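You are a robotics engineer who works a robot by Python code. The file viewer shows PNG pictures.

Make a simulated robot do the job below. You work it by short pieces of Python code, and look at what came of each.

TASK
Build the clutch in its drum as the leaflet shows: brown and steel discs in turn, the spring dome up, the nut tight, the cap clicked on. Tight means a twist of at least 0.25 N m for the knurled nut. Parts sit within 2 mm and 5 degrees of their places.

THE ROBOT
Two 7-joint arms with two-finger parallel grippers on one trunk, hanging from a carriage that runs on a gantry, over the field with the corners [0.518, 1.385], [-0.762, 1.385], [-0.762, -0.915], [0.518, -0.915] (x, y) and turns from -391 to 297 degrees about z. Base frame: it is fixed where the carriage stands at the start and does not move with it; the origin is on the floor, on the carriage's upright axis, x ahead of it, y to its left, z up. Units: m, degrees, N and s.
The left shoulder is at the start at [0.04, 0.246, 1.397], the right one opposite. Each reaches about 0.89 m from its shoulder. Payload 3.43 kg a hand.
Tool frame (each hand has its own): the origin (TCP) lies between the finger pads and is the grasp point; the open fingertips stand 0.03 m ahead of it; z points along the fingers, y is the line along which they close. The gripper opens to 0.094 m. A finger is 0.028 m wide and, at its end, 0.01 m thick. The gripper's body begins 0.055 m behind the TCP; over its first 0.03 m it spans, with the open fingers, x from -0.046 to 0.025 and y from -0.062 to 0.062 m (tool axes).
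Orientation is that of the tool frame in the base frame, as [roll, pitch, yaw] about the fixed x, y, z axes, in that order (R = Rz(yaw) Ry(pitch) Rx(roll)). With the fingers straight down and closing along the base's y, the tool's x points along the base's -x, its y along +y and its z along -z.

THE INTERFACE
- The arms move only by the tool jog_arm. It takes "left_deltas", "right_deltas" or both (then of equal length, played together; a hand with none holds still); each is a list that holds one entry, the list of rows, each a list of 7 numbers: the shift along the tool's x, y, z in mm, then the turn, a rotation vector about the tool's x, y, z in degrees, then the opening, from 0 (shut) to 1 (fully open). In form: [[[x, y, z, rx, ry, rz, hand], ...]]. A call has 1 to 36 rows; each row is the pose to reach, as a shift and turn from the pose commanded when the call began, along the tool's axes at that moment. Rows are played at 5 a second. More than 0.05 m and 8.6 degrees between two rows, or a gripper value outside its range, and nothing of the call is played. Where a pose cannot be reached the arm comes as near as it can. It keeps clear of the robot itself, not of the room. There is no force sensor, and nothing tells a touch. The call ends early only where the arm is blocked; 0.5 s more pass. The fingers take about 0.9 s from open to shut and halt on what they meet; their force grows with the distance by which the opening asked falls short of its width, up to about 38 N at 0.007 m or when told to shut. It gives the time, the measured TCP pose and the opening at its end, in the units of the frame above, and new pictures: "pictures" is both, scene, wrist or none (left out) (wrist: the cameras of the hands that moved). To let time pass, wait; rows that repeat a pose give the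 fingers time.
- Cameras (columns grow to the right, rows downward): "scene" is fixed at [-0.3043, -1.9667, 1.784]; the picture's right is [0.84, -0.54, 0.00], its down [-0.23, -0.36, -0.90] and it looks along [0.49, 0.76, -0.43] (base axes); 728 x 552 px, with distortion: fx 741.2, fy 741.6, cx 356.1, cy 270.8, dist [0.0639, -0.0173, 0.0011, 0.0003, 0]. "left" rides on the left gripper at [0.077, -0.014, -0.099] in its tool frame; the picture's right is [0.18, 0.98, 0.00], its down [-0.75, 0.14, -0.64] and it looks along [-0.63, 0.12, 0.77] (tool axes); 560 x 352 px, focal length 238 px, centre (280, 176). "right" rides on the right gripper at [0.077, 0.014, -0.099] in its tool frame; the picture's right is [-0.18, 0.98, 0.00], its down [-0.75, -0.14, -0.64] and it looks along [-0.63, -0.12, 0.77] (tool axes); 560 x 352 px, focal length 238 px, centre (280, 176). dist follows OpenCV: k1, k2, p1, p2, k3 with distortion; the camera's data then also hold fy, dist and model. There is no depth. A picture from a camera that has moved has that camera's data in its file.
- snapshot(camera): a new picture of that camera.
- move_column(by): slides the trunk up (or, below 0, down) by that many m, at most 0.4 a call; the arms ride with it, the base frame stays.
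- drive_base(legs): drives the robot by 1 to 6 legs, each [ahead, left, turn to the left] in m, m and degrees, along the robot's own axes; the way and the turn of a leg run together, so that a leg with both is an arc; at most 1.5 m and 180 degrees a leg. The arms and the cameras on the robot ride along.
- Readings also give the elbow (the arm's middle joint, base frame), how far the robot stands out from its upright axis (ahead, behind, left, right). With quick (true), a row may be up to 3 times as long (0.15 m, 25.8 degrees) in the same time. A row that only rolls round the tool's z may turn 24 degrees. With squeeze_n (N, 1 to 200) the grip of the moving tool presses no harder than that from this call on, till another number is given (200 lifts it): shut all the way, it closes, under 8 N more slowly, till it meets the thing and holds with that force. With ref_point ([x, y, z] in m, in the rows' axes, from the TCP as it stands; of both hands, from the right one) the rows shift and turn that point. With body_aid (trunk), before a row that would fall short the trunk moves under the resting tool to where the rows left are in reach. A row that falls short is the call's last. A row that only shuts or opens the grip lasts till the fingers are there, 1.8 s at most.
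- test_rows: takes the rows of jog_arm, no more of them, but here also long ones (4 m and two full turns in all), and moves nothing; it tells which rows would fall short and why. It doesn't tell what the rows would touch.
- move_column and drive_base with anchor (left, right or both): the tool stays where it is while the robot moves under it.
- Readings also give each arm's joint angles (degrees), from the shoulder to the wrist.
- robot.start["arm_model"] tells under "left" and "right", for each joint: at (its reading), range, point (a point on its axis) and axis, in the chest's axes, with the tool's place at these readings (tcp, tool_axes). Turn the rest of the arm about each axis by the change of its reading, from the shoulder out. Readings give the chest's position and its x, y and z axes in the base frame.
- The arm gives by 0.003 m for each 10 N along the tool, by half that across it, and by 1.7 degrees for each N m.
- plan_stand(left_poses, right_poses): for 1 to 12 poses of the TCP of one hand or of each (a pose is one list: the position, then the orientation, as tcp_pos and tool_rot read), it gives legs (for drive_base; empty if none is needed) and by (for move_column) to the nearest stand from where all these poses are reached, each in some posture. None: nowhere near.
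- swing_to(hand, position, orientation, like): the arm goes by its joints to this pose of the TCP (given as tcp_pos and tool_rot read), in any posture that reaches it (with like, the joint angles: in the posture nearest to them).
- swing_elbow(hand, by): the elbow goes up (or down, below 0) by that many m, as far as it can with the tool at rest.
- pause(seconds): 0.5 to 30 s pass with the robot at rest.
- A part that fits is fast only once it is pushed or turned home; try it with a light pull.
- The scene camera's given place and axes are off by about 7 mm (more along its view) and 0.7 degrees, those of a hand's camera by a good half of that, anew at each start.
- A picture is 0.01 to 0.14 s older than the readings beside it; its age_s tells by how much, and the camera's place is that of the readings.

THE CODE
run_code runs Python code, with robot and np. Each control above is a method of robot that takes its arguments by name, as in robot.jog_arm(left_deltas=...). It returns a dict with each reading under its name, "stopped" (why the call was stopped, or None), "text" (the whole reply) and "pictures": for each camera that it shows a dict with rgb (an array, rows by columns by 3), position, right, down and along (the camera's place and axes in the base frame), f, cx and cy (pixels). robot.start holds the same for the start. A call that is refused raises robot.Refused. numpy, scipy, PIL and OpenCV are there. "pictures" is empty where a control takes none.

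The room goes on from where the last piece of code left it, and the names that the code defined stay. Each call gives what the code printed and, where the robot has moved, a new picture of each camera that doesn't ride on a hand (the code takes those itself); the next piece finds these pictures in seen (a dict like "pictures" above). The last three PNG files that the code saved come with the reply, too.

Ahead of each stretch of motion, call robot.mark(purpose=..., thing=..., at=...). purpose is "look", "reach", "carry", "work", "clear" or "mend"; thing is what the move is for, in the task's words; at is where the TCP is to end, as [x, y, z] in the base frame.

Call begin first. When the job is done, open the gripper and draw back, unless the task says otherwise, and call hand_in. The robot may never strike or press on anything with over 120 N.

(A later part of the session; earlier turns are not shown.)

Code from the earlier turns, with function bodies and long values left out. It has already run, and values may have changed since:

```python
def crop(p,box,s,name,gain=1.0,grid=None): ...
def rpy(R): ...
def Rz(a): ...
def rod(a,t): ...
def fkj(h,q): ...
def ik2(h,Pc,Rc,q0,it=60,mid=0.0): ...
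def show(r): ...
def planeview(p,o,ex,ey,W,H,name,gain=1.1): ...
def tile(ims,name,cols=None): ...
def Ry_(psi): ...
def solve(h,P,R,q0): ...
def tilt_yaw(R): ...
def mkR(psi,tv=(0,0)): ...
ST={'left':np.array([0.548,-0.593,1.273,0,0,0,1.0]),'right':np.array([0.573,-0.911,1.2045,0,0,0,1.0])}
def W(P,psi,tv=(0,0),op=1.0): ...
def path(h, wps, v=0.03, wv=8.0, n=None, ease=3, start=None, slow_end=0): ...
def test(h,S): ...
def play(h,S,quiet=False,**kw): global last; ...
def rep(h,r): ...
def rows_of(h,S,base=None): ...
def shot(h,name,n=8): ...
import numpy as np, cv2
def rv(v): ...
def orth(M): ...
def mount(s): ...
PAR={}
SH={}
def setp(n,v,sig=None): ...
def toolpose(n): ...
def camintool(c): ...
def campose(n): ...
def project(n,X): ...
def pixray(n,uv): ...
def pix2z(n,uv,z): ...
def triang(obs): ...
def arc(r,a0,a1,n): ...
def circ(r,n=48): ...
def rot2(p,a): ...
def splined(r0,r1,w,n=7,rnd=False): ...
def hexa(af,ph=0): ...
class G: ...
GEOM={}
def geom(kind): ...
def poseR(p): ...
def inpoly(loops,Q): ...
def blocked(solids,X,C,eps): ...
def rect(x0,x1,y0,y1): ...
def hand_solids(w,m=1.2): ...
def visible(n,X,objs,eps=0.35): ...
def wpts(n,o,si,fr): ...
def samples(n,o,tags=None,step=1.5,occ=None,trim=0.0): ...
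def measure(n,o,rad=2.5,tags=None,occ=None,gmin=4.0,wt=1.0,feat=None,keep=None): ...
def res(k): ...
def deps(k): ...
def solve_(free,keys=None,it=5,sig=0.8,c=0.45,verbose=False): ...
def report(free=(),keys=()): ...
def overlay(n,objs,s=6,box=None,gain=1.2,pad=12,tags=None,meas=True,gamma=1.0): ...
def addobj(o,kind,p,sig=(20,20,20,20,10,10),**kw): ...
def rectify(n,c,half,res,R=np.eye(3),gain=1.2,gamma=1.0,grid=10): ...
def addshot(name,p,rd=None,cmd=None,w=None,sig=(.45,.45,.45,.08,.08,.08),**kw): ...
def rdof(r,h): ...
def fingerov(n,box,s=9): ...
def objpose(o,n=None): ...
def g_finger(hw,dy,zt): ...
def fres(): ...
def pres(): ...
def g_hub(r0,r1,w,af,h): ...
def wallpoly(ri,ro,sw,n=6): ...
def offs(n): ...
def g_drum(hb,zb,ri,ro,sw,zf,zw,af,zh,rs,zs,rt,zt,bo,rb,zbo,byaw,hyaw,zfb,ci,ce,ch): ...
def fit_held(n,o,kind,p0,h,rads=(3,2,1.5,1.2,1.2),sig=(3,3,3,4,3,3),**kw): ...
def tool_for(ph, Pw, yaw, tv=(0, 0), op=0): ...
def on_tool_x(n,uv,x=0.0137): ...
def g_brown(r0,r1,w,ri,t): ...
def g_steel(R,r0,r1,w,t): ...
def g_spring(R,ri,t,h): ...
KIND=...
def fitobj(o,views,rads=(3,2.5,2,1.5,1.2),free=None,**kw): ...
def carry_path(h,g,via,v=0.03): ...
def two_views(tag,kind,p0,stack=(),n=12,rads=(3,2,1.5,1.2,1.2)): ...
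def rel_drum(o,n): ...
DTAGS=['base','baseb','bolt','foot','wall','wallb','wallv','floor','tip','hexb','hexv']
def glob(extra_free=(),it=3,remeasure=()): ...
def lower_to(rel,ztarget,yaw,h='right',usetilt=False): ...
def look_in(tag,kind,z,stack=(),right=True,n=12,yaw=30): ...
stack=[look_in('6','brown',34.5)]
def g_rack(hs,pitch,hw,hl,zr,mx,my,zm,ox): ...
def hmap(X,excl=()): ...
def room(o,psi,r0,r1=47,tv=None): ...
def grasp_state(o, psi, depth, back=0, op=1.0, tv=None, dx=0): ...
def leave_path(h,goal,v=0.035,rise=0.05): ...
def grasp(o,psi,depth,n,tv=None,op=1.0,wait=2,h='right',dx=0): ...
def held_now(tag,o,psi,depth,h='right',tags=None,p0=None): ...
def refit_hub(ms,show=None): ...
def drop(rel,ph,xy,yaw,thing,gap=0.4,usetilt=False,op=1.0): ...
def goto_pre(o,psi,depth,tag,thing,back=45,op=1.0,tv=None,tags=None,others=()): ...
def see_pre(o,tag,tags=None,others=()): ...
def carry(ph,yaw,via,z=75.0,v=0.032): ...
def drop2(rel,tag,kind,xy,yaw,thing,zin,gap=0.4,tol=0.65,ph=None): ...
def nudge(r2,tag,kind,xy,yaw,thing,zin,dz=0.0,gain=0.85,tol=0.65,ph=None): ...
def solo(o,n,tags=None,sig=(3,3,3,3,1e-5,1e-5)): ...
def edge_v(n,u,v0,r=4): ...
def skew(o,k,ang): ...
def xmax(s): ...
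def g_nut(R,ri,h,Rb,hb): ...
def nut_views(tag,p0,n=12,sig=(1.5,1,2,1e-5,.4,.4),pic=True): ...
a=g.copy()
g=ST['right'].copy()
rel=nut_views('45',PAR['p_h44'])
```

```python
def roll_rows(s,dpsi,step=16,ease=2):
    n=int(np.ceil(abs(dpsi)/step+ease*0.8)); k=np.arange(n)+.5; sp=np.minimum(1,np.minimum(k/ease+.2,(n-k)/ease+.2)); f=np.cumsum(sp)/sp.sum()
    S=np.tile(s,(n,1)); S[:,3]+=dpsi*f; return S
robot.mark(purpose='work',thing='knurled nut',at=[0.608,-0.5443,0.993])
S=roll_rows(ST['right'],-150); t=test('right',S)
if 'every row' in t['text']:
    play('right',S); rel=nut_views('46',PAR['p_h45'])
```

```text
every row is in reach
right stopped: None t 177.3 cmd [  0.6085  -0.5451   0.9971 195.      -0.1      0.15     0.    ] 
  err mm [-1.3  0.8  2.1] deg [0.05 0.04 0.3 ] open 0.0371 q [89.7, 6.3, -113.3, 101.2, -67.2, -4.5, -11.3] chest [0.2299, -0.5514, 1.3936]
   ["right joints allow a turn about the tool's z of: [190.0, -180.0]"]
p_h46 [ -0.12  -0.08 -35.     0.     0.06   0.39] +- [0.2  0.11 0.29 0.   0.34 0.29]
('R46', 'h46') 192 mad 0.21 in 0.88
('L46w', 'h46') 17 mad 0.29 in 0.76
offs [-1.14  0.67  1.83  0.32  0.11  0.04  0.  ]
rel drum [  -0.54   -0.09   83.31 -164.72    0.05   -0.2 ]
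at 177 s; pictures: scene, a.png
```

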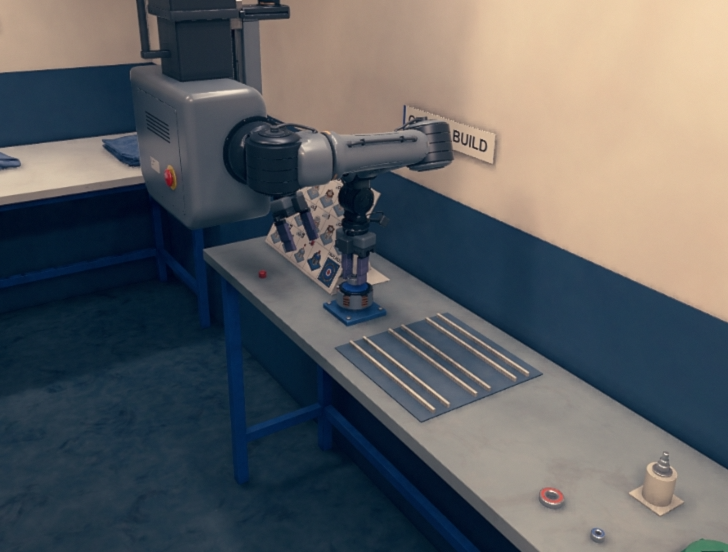

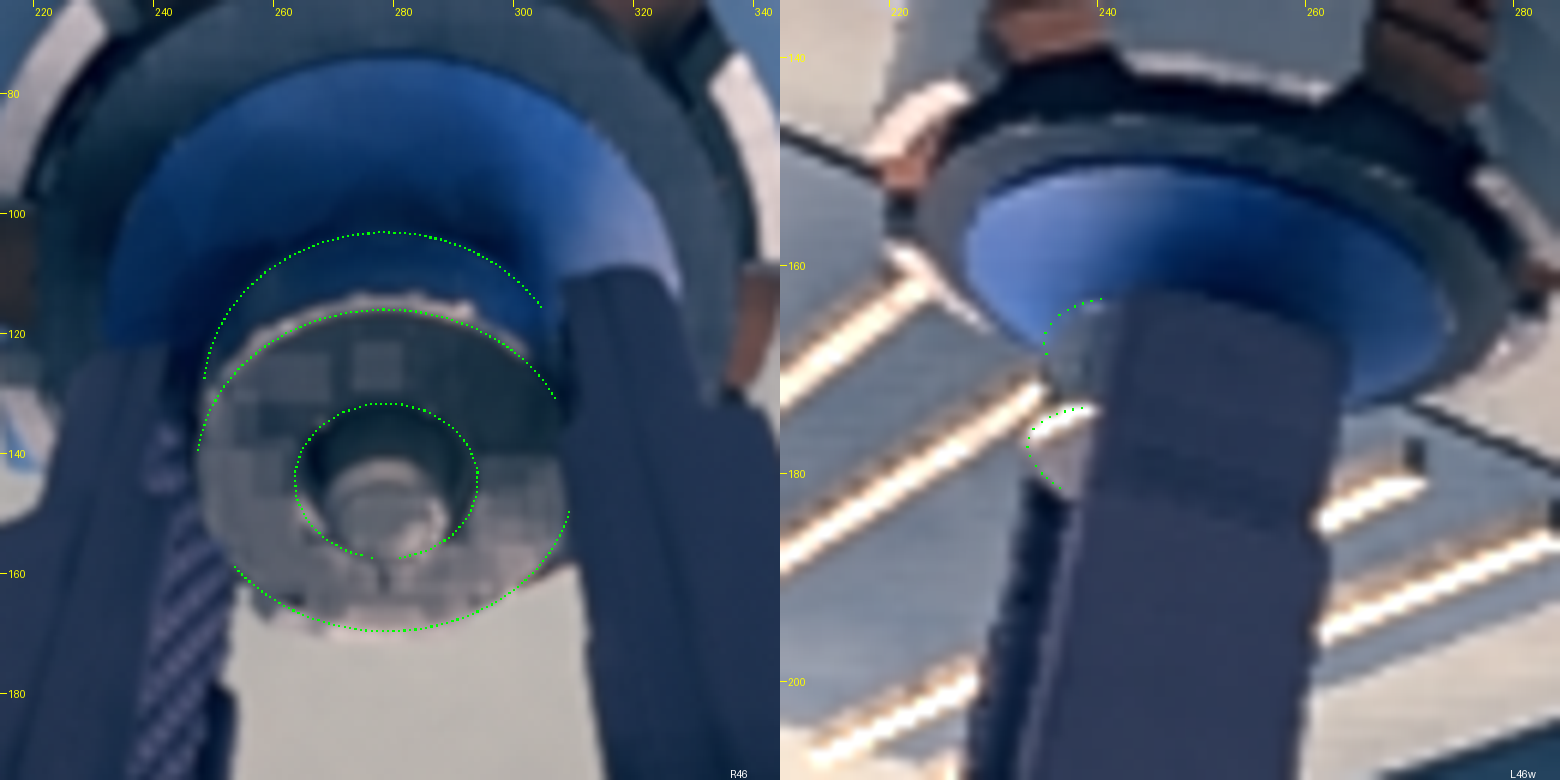

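```python
import inspect
robot.mark(purpose='work',thing='knurled nut',at=[0.6085,-0.5451,0.9966])
S=roll_rows(ST['right'],-170,step=16)
S[:,2]-=0.0005*(195-S[:,3])/170
print(test('right',S))
r=play('right',S)
print(r['stopped'], r["right joints allow a turn about the tool's z of"])
rel=nut_views('47',PAR['p_h46'])
```

```text
every row is in reach
{'stopped': None, 'text': 'every row is in reach', 'every row is in reach': '', 'pictures': {}}
right stopped: None t 180.2 cmd [ 0.6085 -0.5451  0.9966 25.     -0.1     0.15    0.    ] 
  err mm [ 0.5 -0.2  1.2] deg [ 0.15 -0.02  0.1 ] open 0.0371 q [83.4, 8.5, -105.9, 99.7, -74.4, -9.2, 155.7] chest [0.2302, -0.551, 1.3934]
   ["right joints allow a turn about the tool's z of: [20.0, -350.0]"]
None [20.0, -350.0]
p_h47 [ -0.32  -0.01 -34.54   0.    -0.14   0.13] +- [0.2  0.11 0.32 0.   0.33 0.29]
('R47', 'h47') 185 mad 0.22 in 0.89
('L47w', 'h47') 16 mad 0.45 in 0.62
offs [-0.02  1.14  1.45  0.05  0.17 -0.03  0.  ]
rel drum [ 0.25  0.17 82.88 25.02 -0.11  0.18]
at 180 s; pictures: scene, a.png
```

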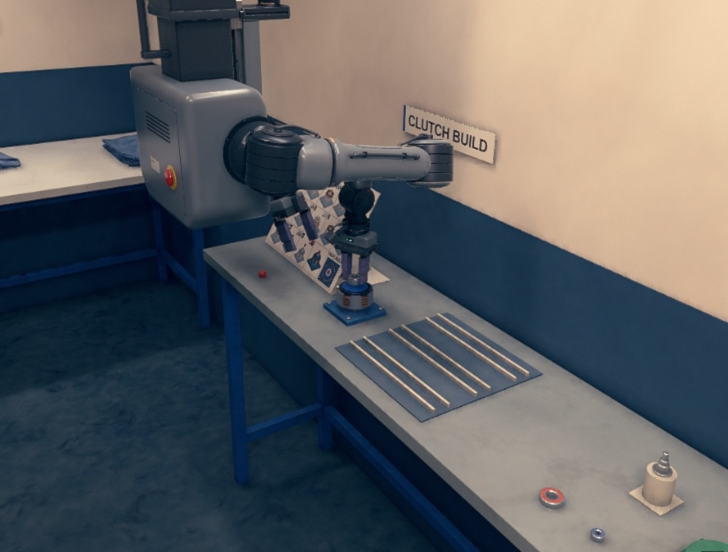

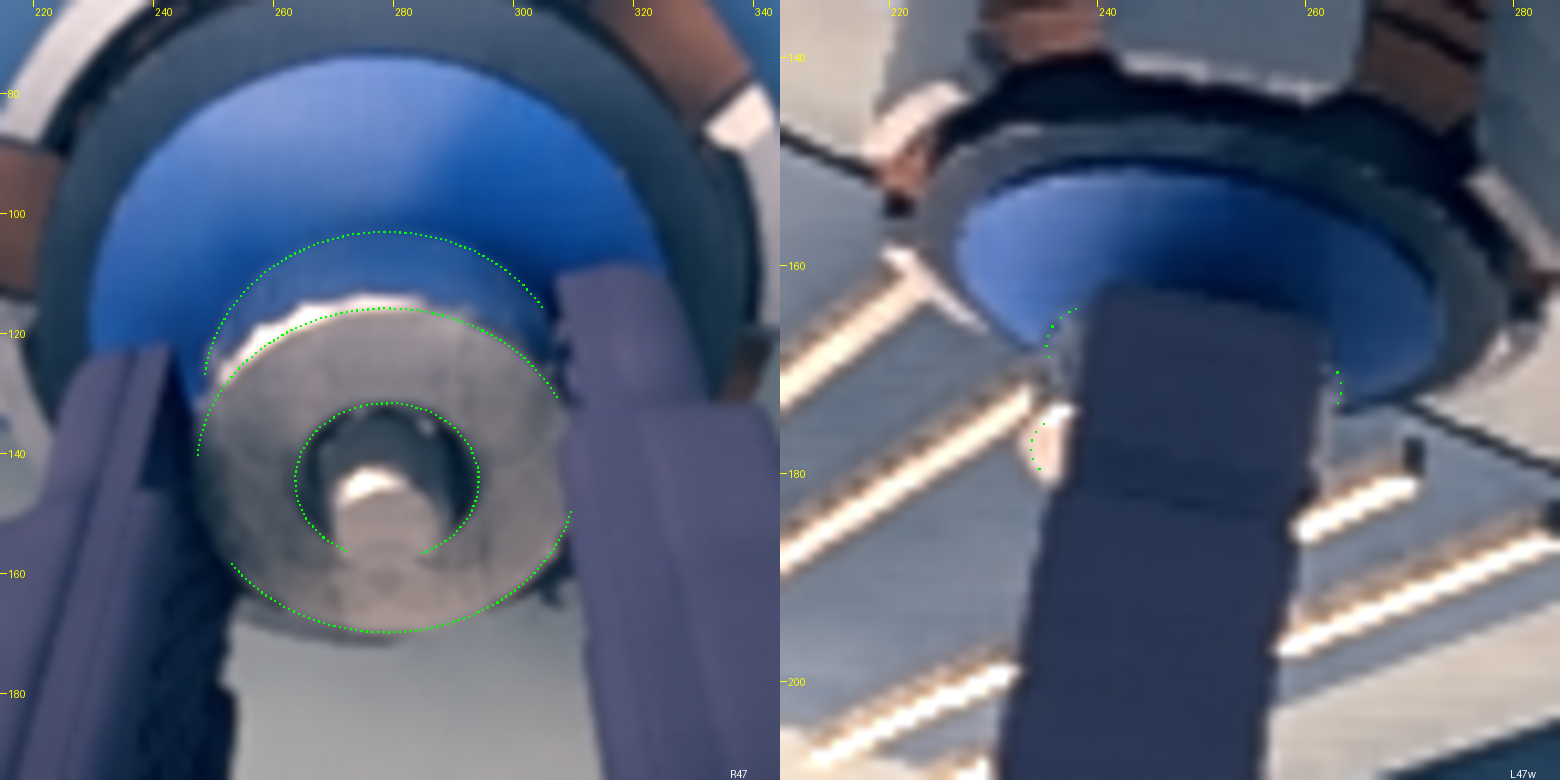

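```python
def regrip(psi_to=360,op=0.55,**kw):
    s=ST['right'].copy(); s[6]=op
    R_=roll_rows(s,psi_to-s[3],step=22); c=R_[-1].copy(); c[6]=0
    S=np.vstack([s,R_,c,c]); t=robot.test_rows(right_deltas=[rows_of('right',S)])
    assert 'every row is in reach' in t['text'],t['text']
    return play('right',S,**kw)
def stroke(dpsi,pitch=0.0018,step=18,**kw):
    s=ST['right'].copy(); S=roll_rows(s,-dpsi,step=step); S[:,2]-=pitch*(s[3]-S[:,3])/360
    t=robot.test_rows(right_deltas=[rows_of('right',S)])
    assert 'every row is in reach' in t['text'],t['text']
    return play('right',S,**kw)
robot.mark(purpose='work',thing='knurled nut',at=[0.6085,-0.5451,0.9948])
r=regrip(360,squeeze_n=25)
p0=PAR['p_h47'].copy(); p0[2]=-33.1
rel=nut_views('48',p0,sig=(1.5,1,2,1e-5,.4,.4))
```

```text
right stopped: None t 185.9 cmd [  0.6085  -0.5451   0.9966 360.      -0.1      0.15     0.    ] 
  err mm [ 0.4 -0.1 -1.2] deg [-0.   -0.05 -0.1 ] open 0.0371 q [108.4, -6.3, -135.8, 104.7, -39.9, 7.2, -163.5] chest [0.2312, -0.5494, 1.391]
   ["right joints allow a turn about the tool's z of: [350.0, -10.0]"]
p_h48 [  0.1    0.05 -32.54   0.    -0.18   0.04] +- [0.19 0.11 0.29 0.   0.33 0.29]
('R48', 'h48') 179 mad 0.24 in 0.84
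('L48w', 'h48') 26 mad 0.38 in 0.88
offs [-0.6   0.87 -0.23  0.03  0.09 -0.08  0.  ]
rel drum [ 0.1   0.03 83.2  -0.   -0.19  0.12]
at 186 s; pictures: scene, a.png
```

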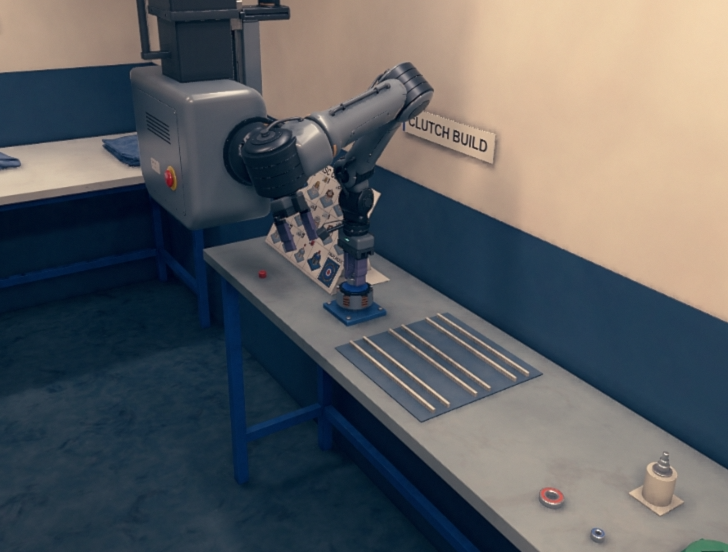

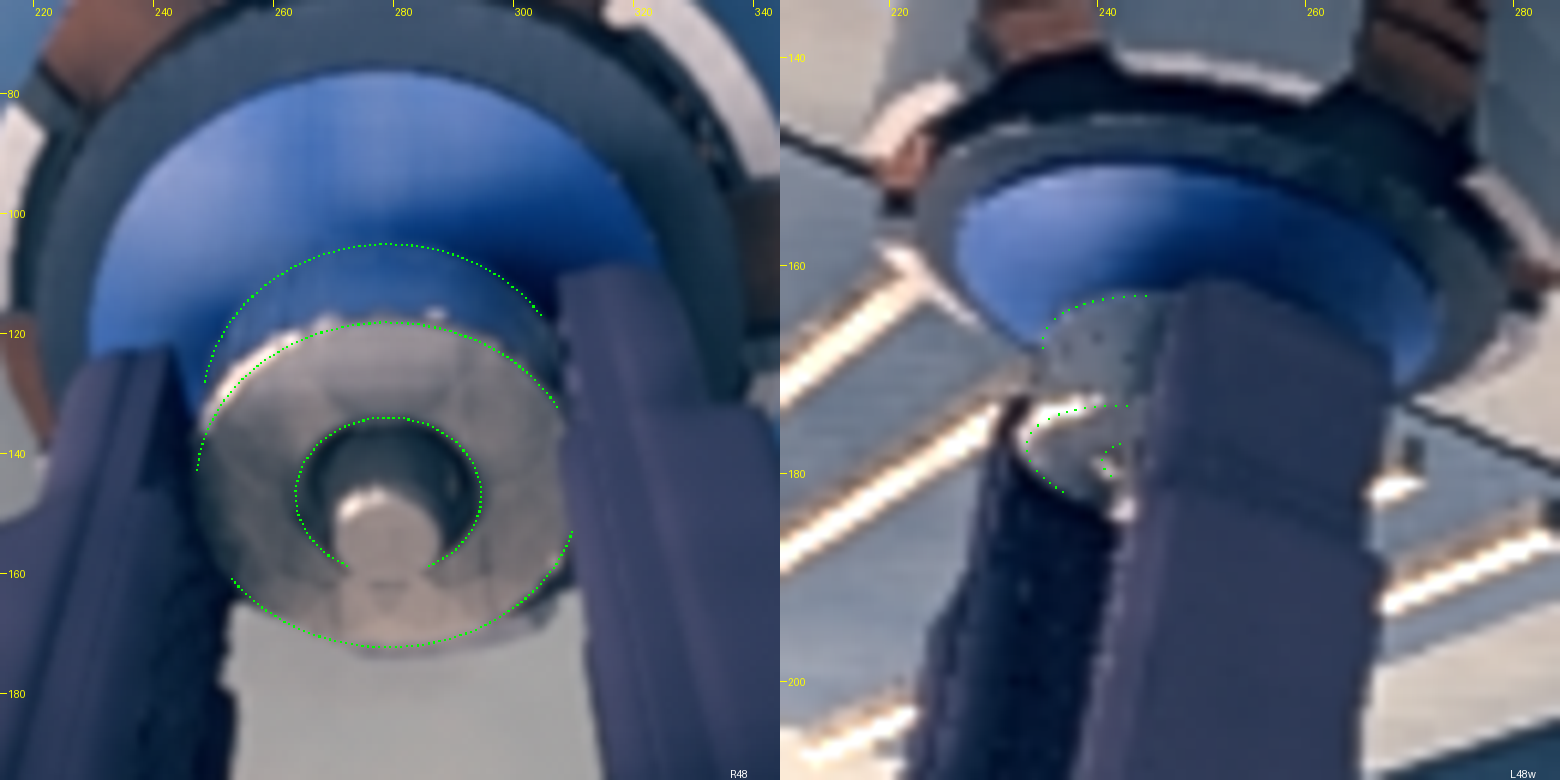

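```python
r=stroke(345,pitch=0.0027)
rel=nut_views('49',PAR['p_h48'],sig=(1.5,1,.5,1e-5,.4,.4))
```

```text
right stopped: None t 190.5 cmd [ 0.6085 -0.5451  0.994  15.     -0.1     0.15    0.    ] 
  err mm [-0.1  0.7  1. ] deg [ 0.17 -0.03 -0.  ] open 0.0371 q [83.2, 8.5, -106.2, 99.6, -74.0, -9.4, 165.8] chest [0.2312, -0.5514, 1.3922]
   ["right joints allow a turn about the tool's z of: [10.0, -360.0]"]
p_h49 [  0.28   0.07 -32.8    0.    -0.14   0.21] +- [0.18 0.11 0.26 0.   0.33 0.29]
('R49', 'h49') 181 mad 0.24 in 0.88
('L49w', 'h49') 17 mad 0.27 in 0.88
offs [-0.61  0.85  1.06 -0.07  0.2  -0.03  0.  ]
rel drum [ 0.2   0.18 81.65 14.9  -0.08  0.29]
at 190 s; pictures: scene, a.png
```

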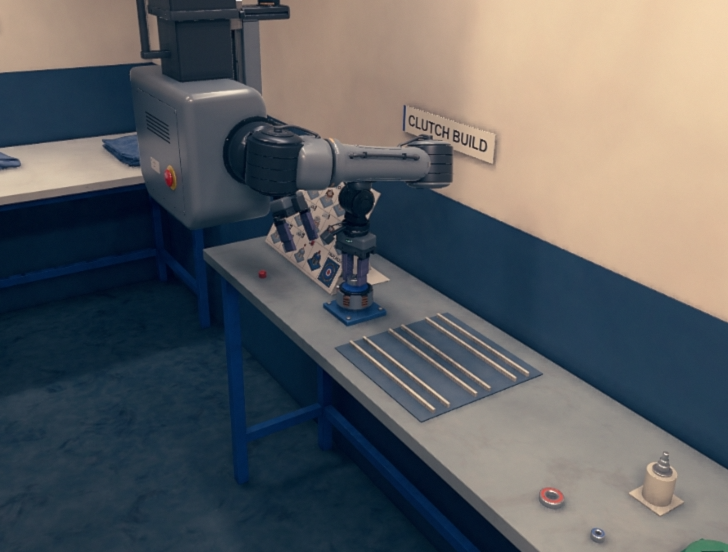

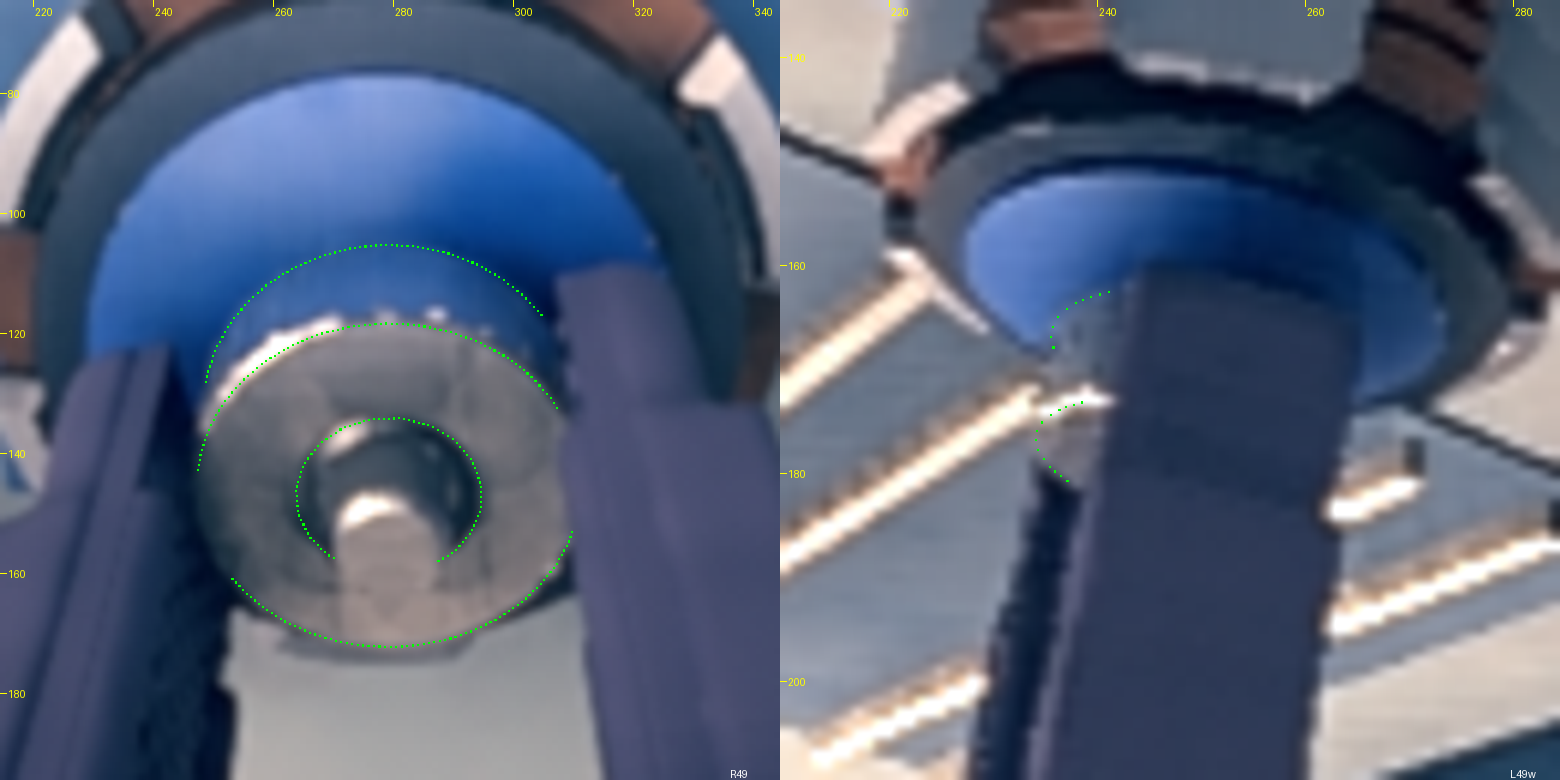

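```python
robot.mark(purpose='work',thing='knurled nut',at=[0.6085,-0.5451,0.9914])
r=regrip(360); r=stroke(345,pitch=0.00135)
assert r['stopped'] is None
p0=PAR['p_h49'].copy(); p0[2]=-31.6
rel=nut_views('50',p0,sig=(1.5,1,1.5,1e-5,.4,.4),pic=False)
if rel[2]<81.0 and abs(offs('R50')[3])<0.5:
    r=regrip(360); r=stroke(345,pitch=0.00135)
    rel=nut_views('51',PAR['p_h50'],sig=(1.5,1,1.5,1e-5,.4,.4))
```

```text
right stopped: None t 196.4 cmd [  0.6085  -0.5451   0.994  360.      -0.1      0.15     0.    ] 
  err mm [-1.2 -0.   0.4] deg [-0.1  -0.05  0.2 ] open 0.0369 q [110.2, -8.4, -138.0, 104.9, -36.8, 8.3, -161.9] chest [0.2308, -0.5511, 1.3885]
   ["right joints allow a turn about the tool's z of: [350.0, -10.0]"]
right stopped: None t 201.0 cmd [ 0.6085 -0.5451  0.9927 15.     -0.1     0.15    0.    ] 
  err mm [-0.1  0.5 -0.6] deg [ 0.14  0.07 -0.2 ] open 0.0369 q [81.7, 8.7, -105.0, 98.9, -75.1, -10.2, 165.0] chest [0.2312, -0.5501, 1.3931]
   ["right joints allow a turn about the tool's z of: [10.0, -360.0]"]
p_h50 [  0.27   0.14 -31.72   0.    -0.15   0.18] +- [0.22 0.12 0.31 0.   0.34 0.29]
('R50', 'h50') 172 mad 0.26 in 0.82
('L50w', 'h50') 17 mad 0.22 in 0.88
offs [-0.73  0.89  0.05 -0.19  0.14  0.15  0.  ]
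rel drum [-0.04  0.24 80.43 14.78 -0.15  0.44]
right stopped: None t 207.1 cmd [  0.6085  -0.5451   0.9927 360.      -0.1      0.15     0.    ] 
  err mm [ 1.4 -0.   0.9] deg [ 0.2  -0.05  0.2 ] open 0.0372 q [108.6, -7.0, -136.7, 104.5, -38.8, 7.3, -163.3] chest [0.231, -0.5504, 1.39]
   ["right joints allow a turn about the tool's z of: [350.0, -10.0]"]
right stopped: None t 211.7 cmd [ 0.6085 -0.5451  0.9914 15.     -0.1     0.15    0.    ] 
  err mm [ 0.5 -0.   0.6] deg [ 0.27 -0.   -0.2 ] open 0.0371 q [83.4, 8.1, -107.4, 99.1, -72.7, -9.1, 165.7] chest [0.2308, -0.5506, 1.3946]
   ["right joints allow a turn about the tool's z of: [10.0, -360.0]"]
p_h51 [ -0.92   0.19 -31.86   0.    -0.21   0.16] +- [0.2  0.11 0.28 0.   0.33 0.29]
('R51', 'h51') 174 mad 0.23 in 0.90
('L51w', 'h51') 20 mad 0.19 in 0.95
offs [ 0.23  1.07  0.37 -0.12  0.21 -0.04  0.  ]
rel drum [-0.13  0.2  79.31 14.85 -0.14  0.21]
at 212 s; pictures: scene, a.png
```

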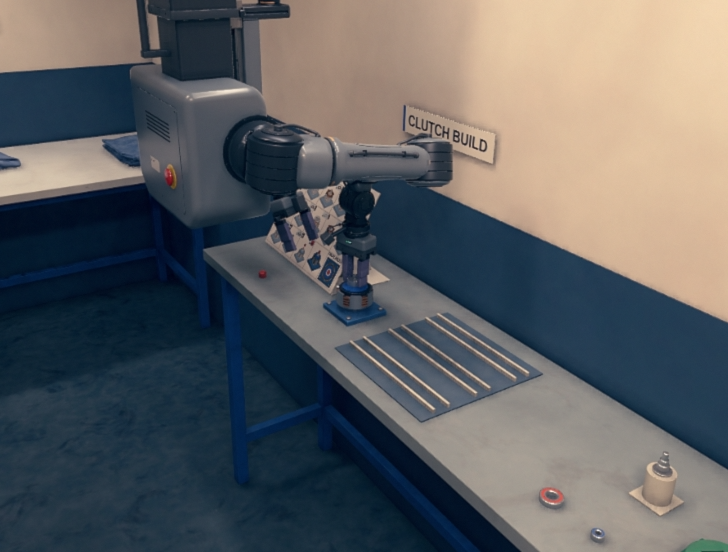

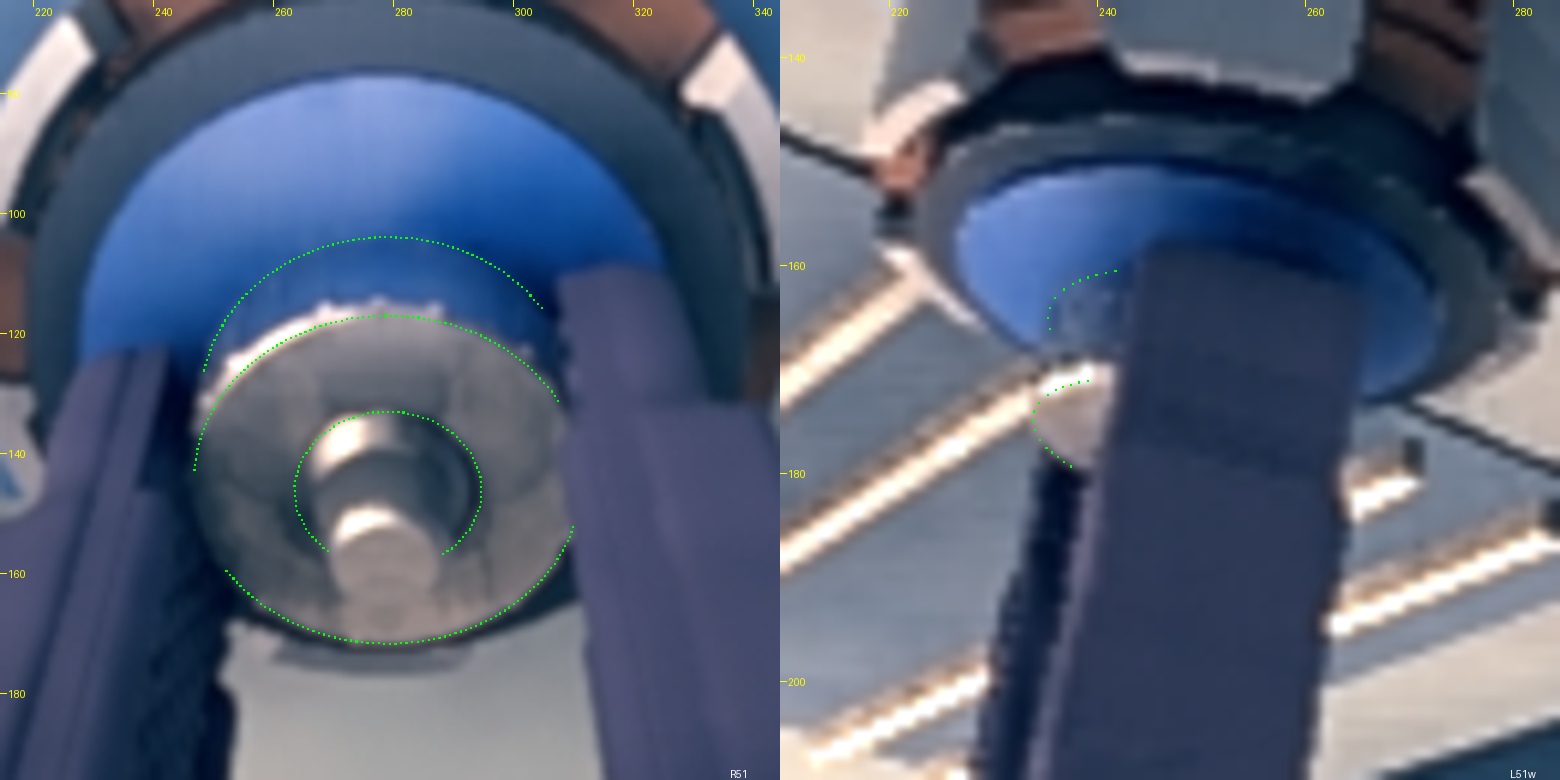

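```python
robot.mark(purpose='work',thing='knurled nut',at=[0.6085,-0.5451,0.9904])
r=regrip(360); r=stroke(345,pitch=0.0011)
rel=nut_views('52',PAR['p_h51']*[0,1,1,1,1,1],sig=(1.5,1,1.5,1e-5,.4,.4))
```

```text
right stopped: None t 217.6 cmd [  0.6085  -0.5451   0.9914 360.      -0.1      0.15     0.    ] 
  err mm [ 0.1 -0.3  0.1] deg [ 0.2  -0.15 -0.  ] open 0.0369 q [107.6, -6.3, -136.0, 104.2, -39.9, 6.7, -164.0] chest [0.2319, -0.5512, 1.3912]
   ["right joints allow a turn about the tool's z of: [350.0, -10.0]"]
right stopped: None t 222.2 cmd [ 0.6085 -0.5451  0.9904 15.     -0.1     0.15    0.    ] 
  err mm [-0.2 -0.8  0.3] deg [ 0.17 -0.03  0.7 ] open 0.0374 q [83.4, 8.2, -107.2, 99.3, -73.0, -9.2, 165.0] chest [0.2307, -0.5504, 1.3937]
   ["right joints allow a turn about the tool's z of: [10.0, -360.0]"]
p_h52 [ -0.13   0.16 -31.48   0.    -0.18   0.17] +- [0.21 0.12 0.29 0.   0.34 0.29]
('R52', 'h52') 172 mad 0.25 in 0.85
('L52w', 'h52') 18 mad 0.21 in 0.89
offs [-0.47  0.9   0.48  0.77  0.17 -0.    0.  ]
rel drum [-0.09  0.18 78.75 15.73 -0.16  0.26]
at 222 s; pictures: scene, a.png
```

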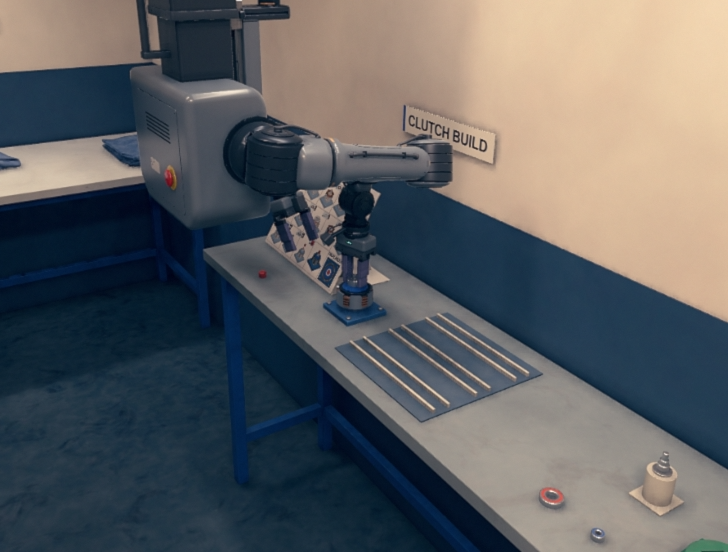

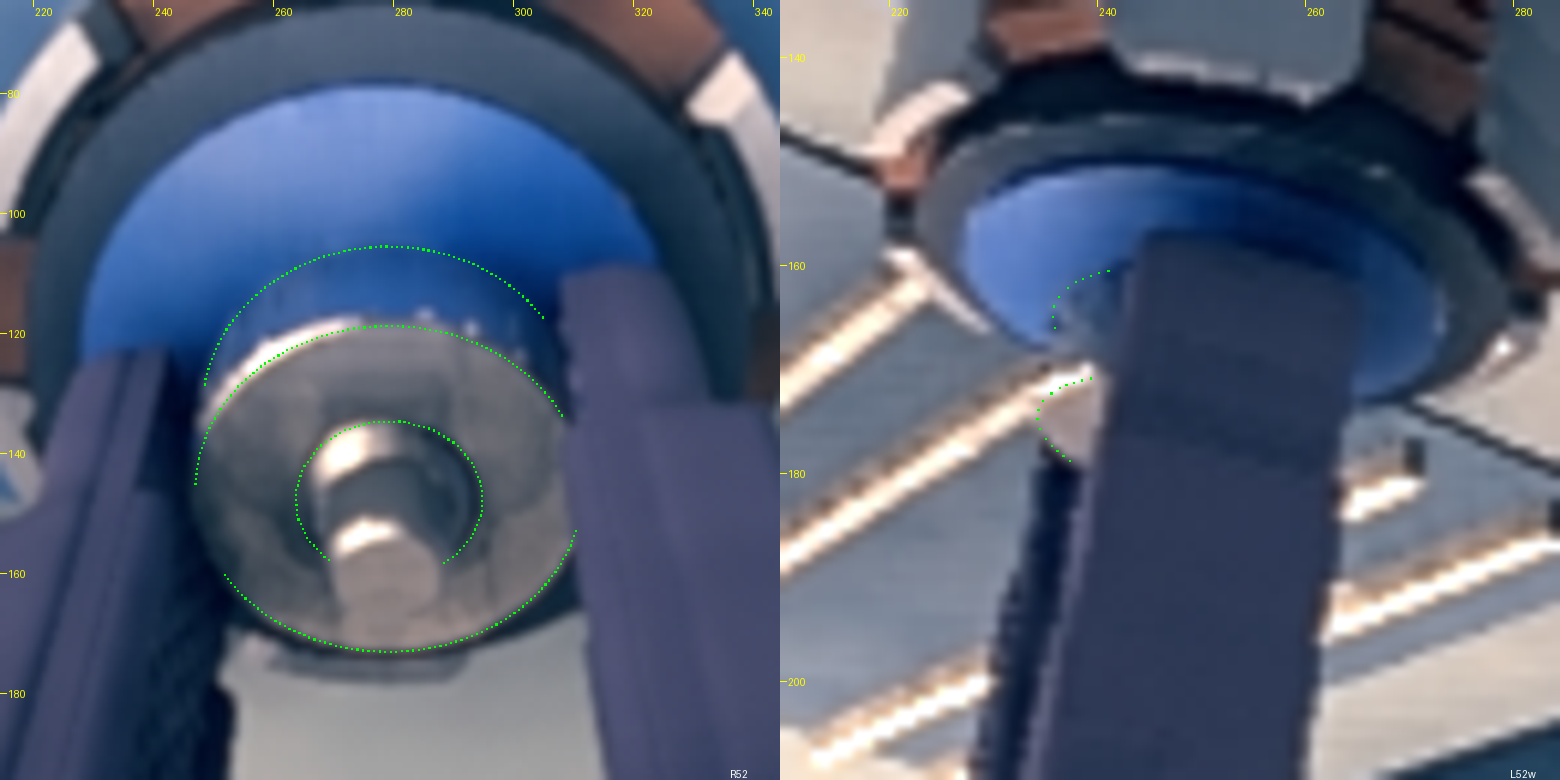

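```python
robot.mark(purpose='work',thing='knurled nut',at=[0.6085,-0.5451,0.9904])
s=ST['right'].copy(); S=np.tile(s,(5,1)); S[:,3]-=[0,1,3,5.5,7]
r=play('right',S,squeeze_n=200)
rel=nut_views('53',PAR['p_h52'],sig=(1.5,1,1.5,1e-5,.4,.4))
print({k:v for k,v in G.items()} if isinstance(G,dict) else G)
print([k for k in PAR if k.startswith('g')], stack)
```

```text
right stopped: None t 223.5 cmd [ 0.6085 -0.5451  0.9904  8.     -0.1     0.15    0.    ] 
  err mm [ 0.2 -0.8  0.4] deg [ 0.28 -0.02  0.8 ] open 0.0371 q [82.6, 8.4, -106.2, 99.0, -74.0, -9.8, 171.4] chest [0.2308, -0.5505, 1.3937]
   ["right joints allow a turn about the tool's z of: [0.0, -360.0]"]
p_h53 [ -0.51   0.19 -31.52   0.    -0.2    0.22] +- [0.2  0.11 0.28 0.   0.33 0.29]
('R53', 'h53') 178 mad 0.23 in 0.82
('L53w', 'h53') 20 mad 0.21 in 0.90
offs [-0.12  0.89  0.47  0.9   0.21  0.02  0.  ]
rel drum [-0.12  0.17 78.7   8.87 -0.12  0.36]
<class 'G'>
[] ['in6', 'in11', 'in14c', 'in18c', 'in21c', 'in25c', 'in28c', 'in33c', 'in39']
at 223 s; pictures: scene, a.png
```

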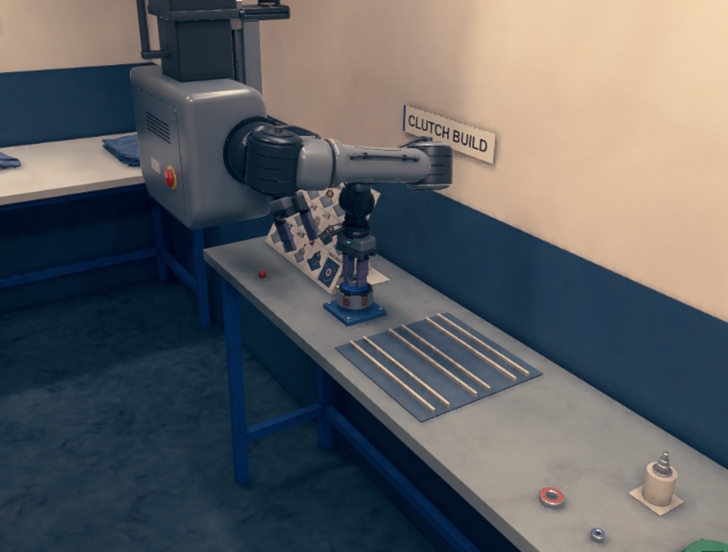

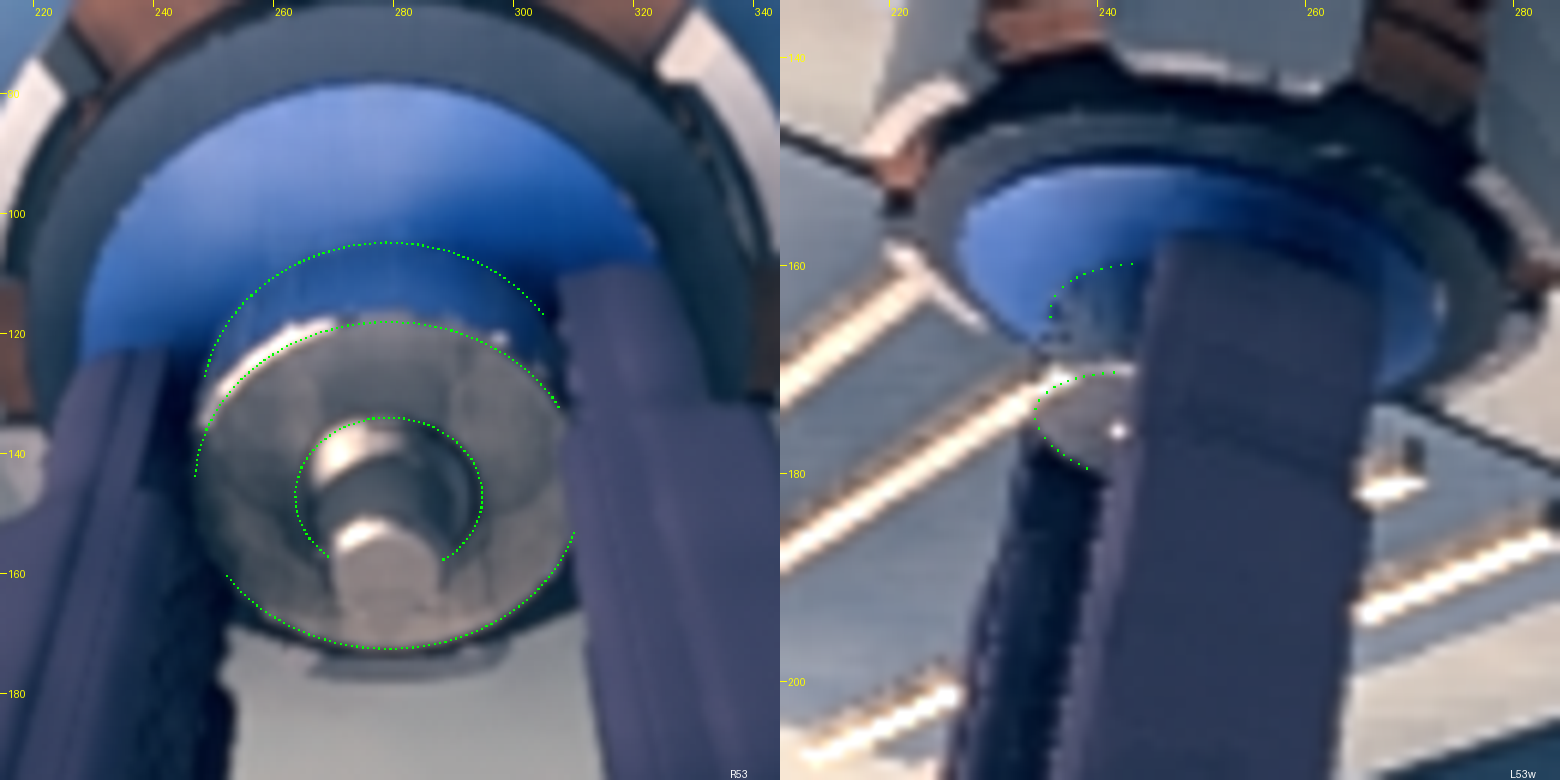

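```python
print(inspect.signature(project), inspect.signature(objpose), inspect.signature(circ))
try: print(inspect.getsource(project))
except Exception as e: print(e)
print(list(KIND.keys()) if isinstance(KIND,dict) else KIND); print(list(GEOM.keys()))
print({k:(np.round(v,2) if not isinstance(v,dict) else v) for k,v in PAR.items() if not k.startswith(('d_','p_'))})
print(list(SH.keys()))
ims=[]
for n in ['R52','R53']:
    ims.append(crop(dict(rgb=SH[n]['img']),(240,95,320,180),10,'x.png',gain=1.4,grid=10))
tile(ims,'a.png')
```

```text
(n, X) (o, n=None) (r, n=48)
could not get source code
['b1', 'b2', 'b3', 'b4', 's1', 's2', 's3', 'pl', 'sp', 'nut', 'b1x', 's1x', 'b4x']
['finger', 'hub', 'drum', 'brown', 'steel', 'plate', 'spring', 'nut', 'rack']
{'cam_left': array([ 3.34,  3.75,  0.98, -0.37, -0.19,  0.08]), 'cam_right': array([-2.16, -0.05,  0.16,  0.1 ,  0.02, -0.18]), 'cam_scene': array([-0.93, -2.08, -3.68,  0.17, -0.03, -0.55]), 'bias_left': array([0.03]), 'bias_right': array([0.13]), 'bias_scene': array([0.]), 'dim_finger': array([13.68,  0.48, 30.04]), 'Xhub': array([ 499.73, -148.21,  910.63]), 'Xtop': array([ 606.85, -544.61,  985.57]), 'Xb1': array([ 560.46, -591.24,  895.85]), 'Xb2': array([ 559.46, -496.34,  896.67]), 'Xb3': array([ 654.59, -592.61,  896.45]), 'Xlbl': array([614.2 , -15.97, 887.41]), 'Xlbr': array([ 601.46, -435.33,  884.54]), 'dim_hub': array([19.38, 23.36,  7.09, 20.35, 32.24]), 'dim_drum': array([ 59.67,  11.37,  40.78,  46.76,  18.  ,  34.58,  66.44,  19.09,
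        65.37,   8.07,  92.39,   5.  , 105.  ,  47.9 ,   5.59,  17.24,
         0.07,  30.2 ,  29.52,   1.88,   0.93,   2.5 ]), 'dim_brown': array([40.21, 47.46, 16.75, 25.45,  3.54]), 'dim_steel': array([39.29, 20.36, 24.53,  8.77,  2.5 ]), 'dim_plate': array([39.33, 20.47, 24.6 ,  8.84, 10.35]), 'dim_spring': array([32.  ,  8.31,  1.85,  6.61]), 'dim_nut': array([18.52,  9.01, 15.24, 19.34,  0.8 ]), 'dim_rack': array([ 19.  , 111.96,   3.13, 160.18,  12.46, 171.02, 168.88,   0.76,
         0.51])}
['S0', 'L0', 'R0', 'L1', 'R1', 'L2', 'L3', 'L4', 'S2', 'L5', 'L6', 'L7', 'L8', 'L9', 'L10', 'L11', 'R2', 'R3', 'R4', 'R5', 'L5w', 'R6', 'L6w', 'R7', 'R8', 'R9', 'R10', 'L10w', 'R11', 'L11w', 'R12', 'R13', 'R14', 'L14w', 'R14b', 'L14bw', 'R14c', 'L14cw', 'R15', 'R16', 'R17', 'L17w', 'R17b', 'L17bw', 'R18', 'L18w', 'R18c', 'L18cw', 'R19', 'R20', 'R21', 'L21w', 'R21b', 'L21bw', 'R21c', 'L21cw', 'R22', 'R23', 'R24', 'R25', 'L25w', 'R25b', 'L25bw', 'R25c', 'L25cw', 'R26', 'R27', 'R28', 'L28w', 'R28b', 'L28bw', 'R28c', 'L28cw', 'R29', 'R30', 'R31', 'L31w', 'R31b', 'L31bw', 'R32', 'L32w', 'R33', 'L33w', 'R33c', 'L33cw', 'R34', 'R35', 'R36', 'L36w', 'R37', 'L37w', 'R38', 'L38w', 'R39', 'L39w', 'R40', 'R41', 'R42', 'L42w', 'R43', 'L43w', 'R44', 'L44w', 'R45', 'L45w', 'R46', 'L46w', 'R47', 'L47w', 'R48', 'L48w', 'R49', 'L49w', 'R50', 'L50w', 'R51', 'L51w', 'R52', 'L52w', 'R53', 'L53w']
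at 223 s; pictures: x.png, a.png
```

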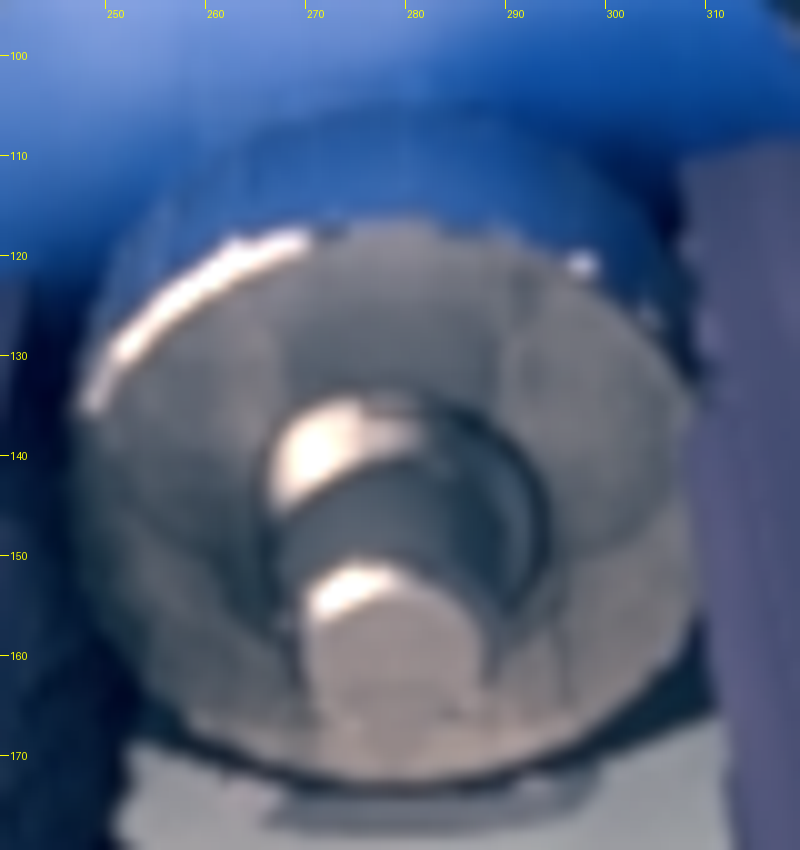

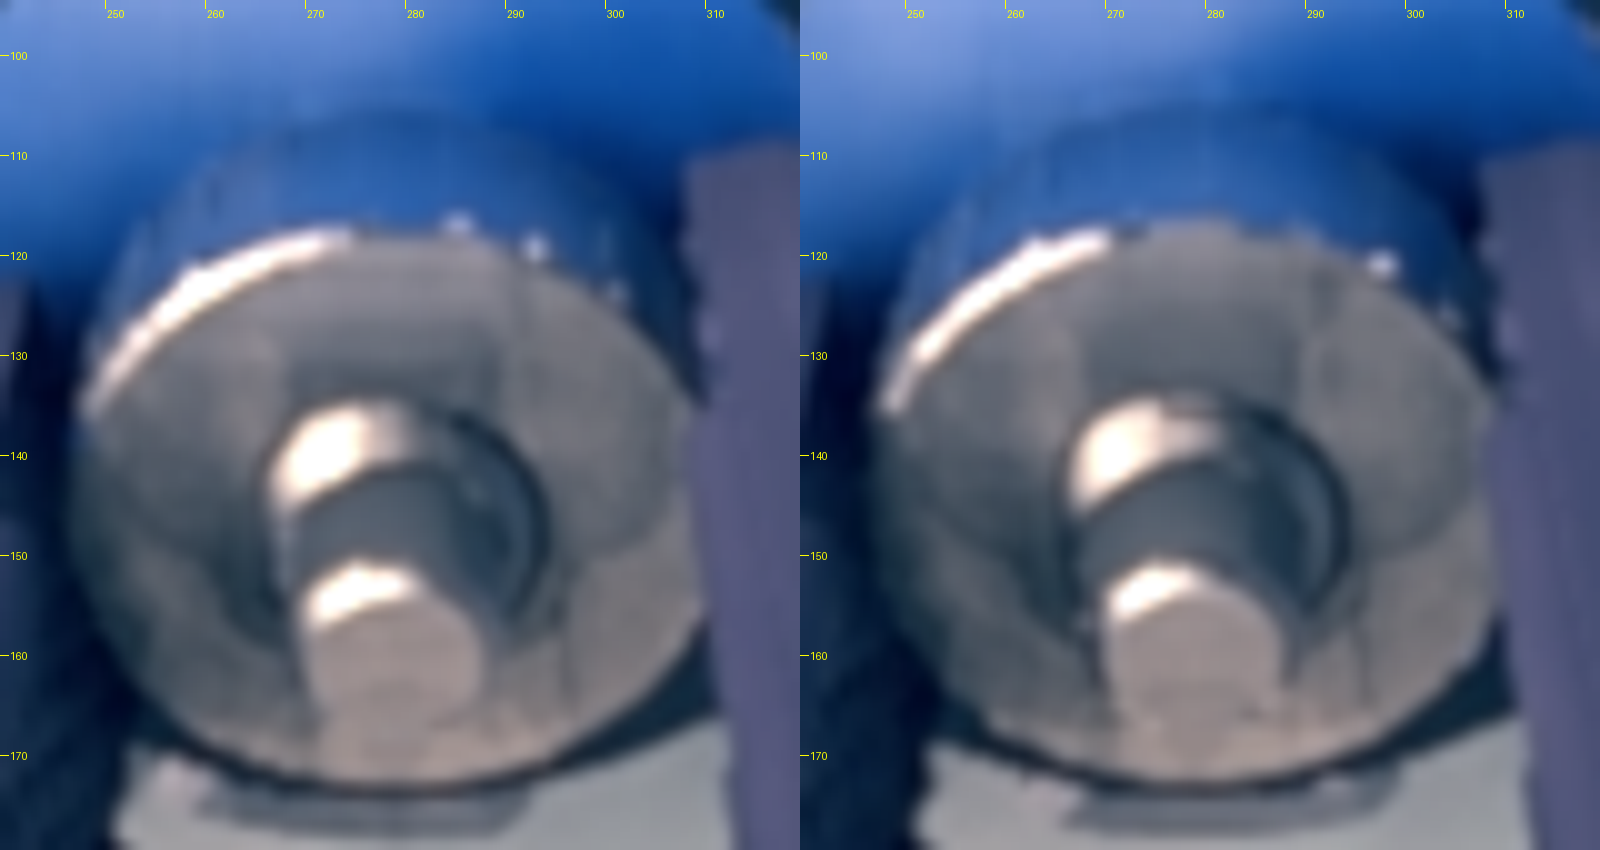

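```python
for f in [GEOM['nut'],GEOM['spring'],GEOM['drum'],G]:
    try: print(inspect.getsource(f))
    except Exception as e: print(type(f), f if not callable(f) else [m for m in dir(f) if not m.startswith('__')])
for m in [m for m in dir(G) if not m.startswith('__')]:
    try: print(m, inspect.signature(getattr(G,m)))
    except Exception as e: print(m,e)
ims=[]
for n in ['L1','L2','L3','L4','L5','L6','S0','S2']:
    uv=project(n,np.array([[0.495,-0.237,0.888]]))
    uv=np.array(uv[0] if isinstance(uv,tuple) else uv).reshape(-1)[:2]; print(n,uv, SH[n]['P'].round(3))
    u,v=np.clip(uv,-100,900).round().astype(int)
    ims.append(crop(dict(rgb=SH[n]['img']),(u-20,v-20,u+20,v+20),10,'x.png',gain=1.3,grid=10))
tile(ims,'a.png',cols=4)
```

```text
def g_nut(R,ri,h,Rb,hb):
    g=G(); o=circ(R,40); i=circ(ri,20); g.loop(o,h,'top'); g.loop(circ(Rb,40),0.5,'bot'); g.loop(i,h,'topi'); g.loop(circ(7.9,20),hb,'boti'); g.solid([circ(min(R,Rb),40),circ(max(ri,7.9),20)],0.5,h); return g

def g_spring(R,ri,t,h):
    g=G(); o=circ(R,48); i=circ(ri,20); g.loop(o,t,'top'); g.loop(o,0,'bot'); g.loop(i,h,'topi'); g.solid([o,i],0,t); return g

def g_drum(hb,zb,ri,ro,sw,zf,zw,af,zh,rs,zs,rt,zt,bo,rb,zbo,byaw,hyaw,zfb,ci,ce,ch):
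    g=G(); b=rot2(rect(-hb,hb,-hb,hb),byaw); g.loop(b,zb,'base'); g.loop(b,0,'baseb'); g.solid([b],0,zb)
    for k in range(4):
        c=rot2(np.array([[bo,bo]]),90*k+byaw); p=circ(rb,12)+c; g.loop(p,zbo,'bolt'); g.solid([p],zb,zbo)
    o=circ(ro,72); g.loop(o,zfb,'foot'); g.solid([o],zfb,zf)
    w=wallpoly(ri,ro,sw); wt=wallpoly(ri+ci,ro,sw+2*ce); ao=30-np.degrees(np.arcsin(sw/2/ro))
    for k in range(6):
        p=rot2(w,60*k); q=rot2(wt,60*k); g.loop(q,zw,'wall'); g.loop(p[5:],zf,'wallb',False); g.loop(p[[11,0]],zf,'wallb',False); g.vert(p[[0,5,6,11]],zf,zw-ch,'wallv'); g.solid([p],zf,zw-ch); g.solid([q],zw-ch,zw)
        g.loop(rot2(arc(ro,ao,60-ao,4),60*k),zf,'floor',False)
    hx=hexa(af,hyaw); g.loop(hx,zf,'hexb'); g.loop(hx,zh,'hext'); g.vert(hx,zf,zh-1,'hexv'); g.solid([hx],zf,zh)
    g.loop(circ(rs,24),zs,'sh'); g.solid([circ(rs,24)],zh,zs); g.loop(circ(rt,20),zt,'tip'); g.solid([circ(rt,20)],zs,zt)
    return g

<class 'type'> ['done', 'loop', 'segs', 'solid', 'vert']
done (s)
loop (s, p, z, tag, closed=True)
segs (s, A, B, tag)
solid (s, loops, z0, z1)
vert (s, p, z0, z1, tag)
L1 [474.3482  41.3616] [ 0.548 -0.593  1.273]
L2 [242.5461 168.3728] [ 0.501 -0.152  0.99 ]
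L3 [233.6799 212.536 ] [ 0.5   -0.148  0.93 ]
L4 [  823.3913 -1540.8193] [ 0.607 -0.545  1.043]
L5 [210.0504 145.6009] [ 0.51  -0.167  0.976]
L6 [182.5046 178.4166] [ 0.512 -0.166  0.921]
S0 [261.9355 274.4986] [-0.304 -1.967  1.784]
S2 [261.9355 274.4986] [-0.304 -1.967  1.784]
at 223 s; pictures: x.png, a.png
```

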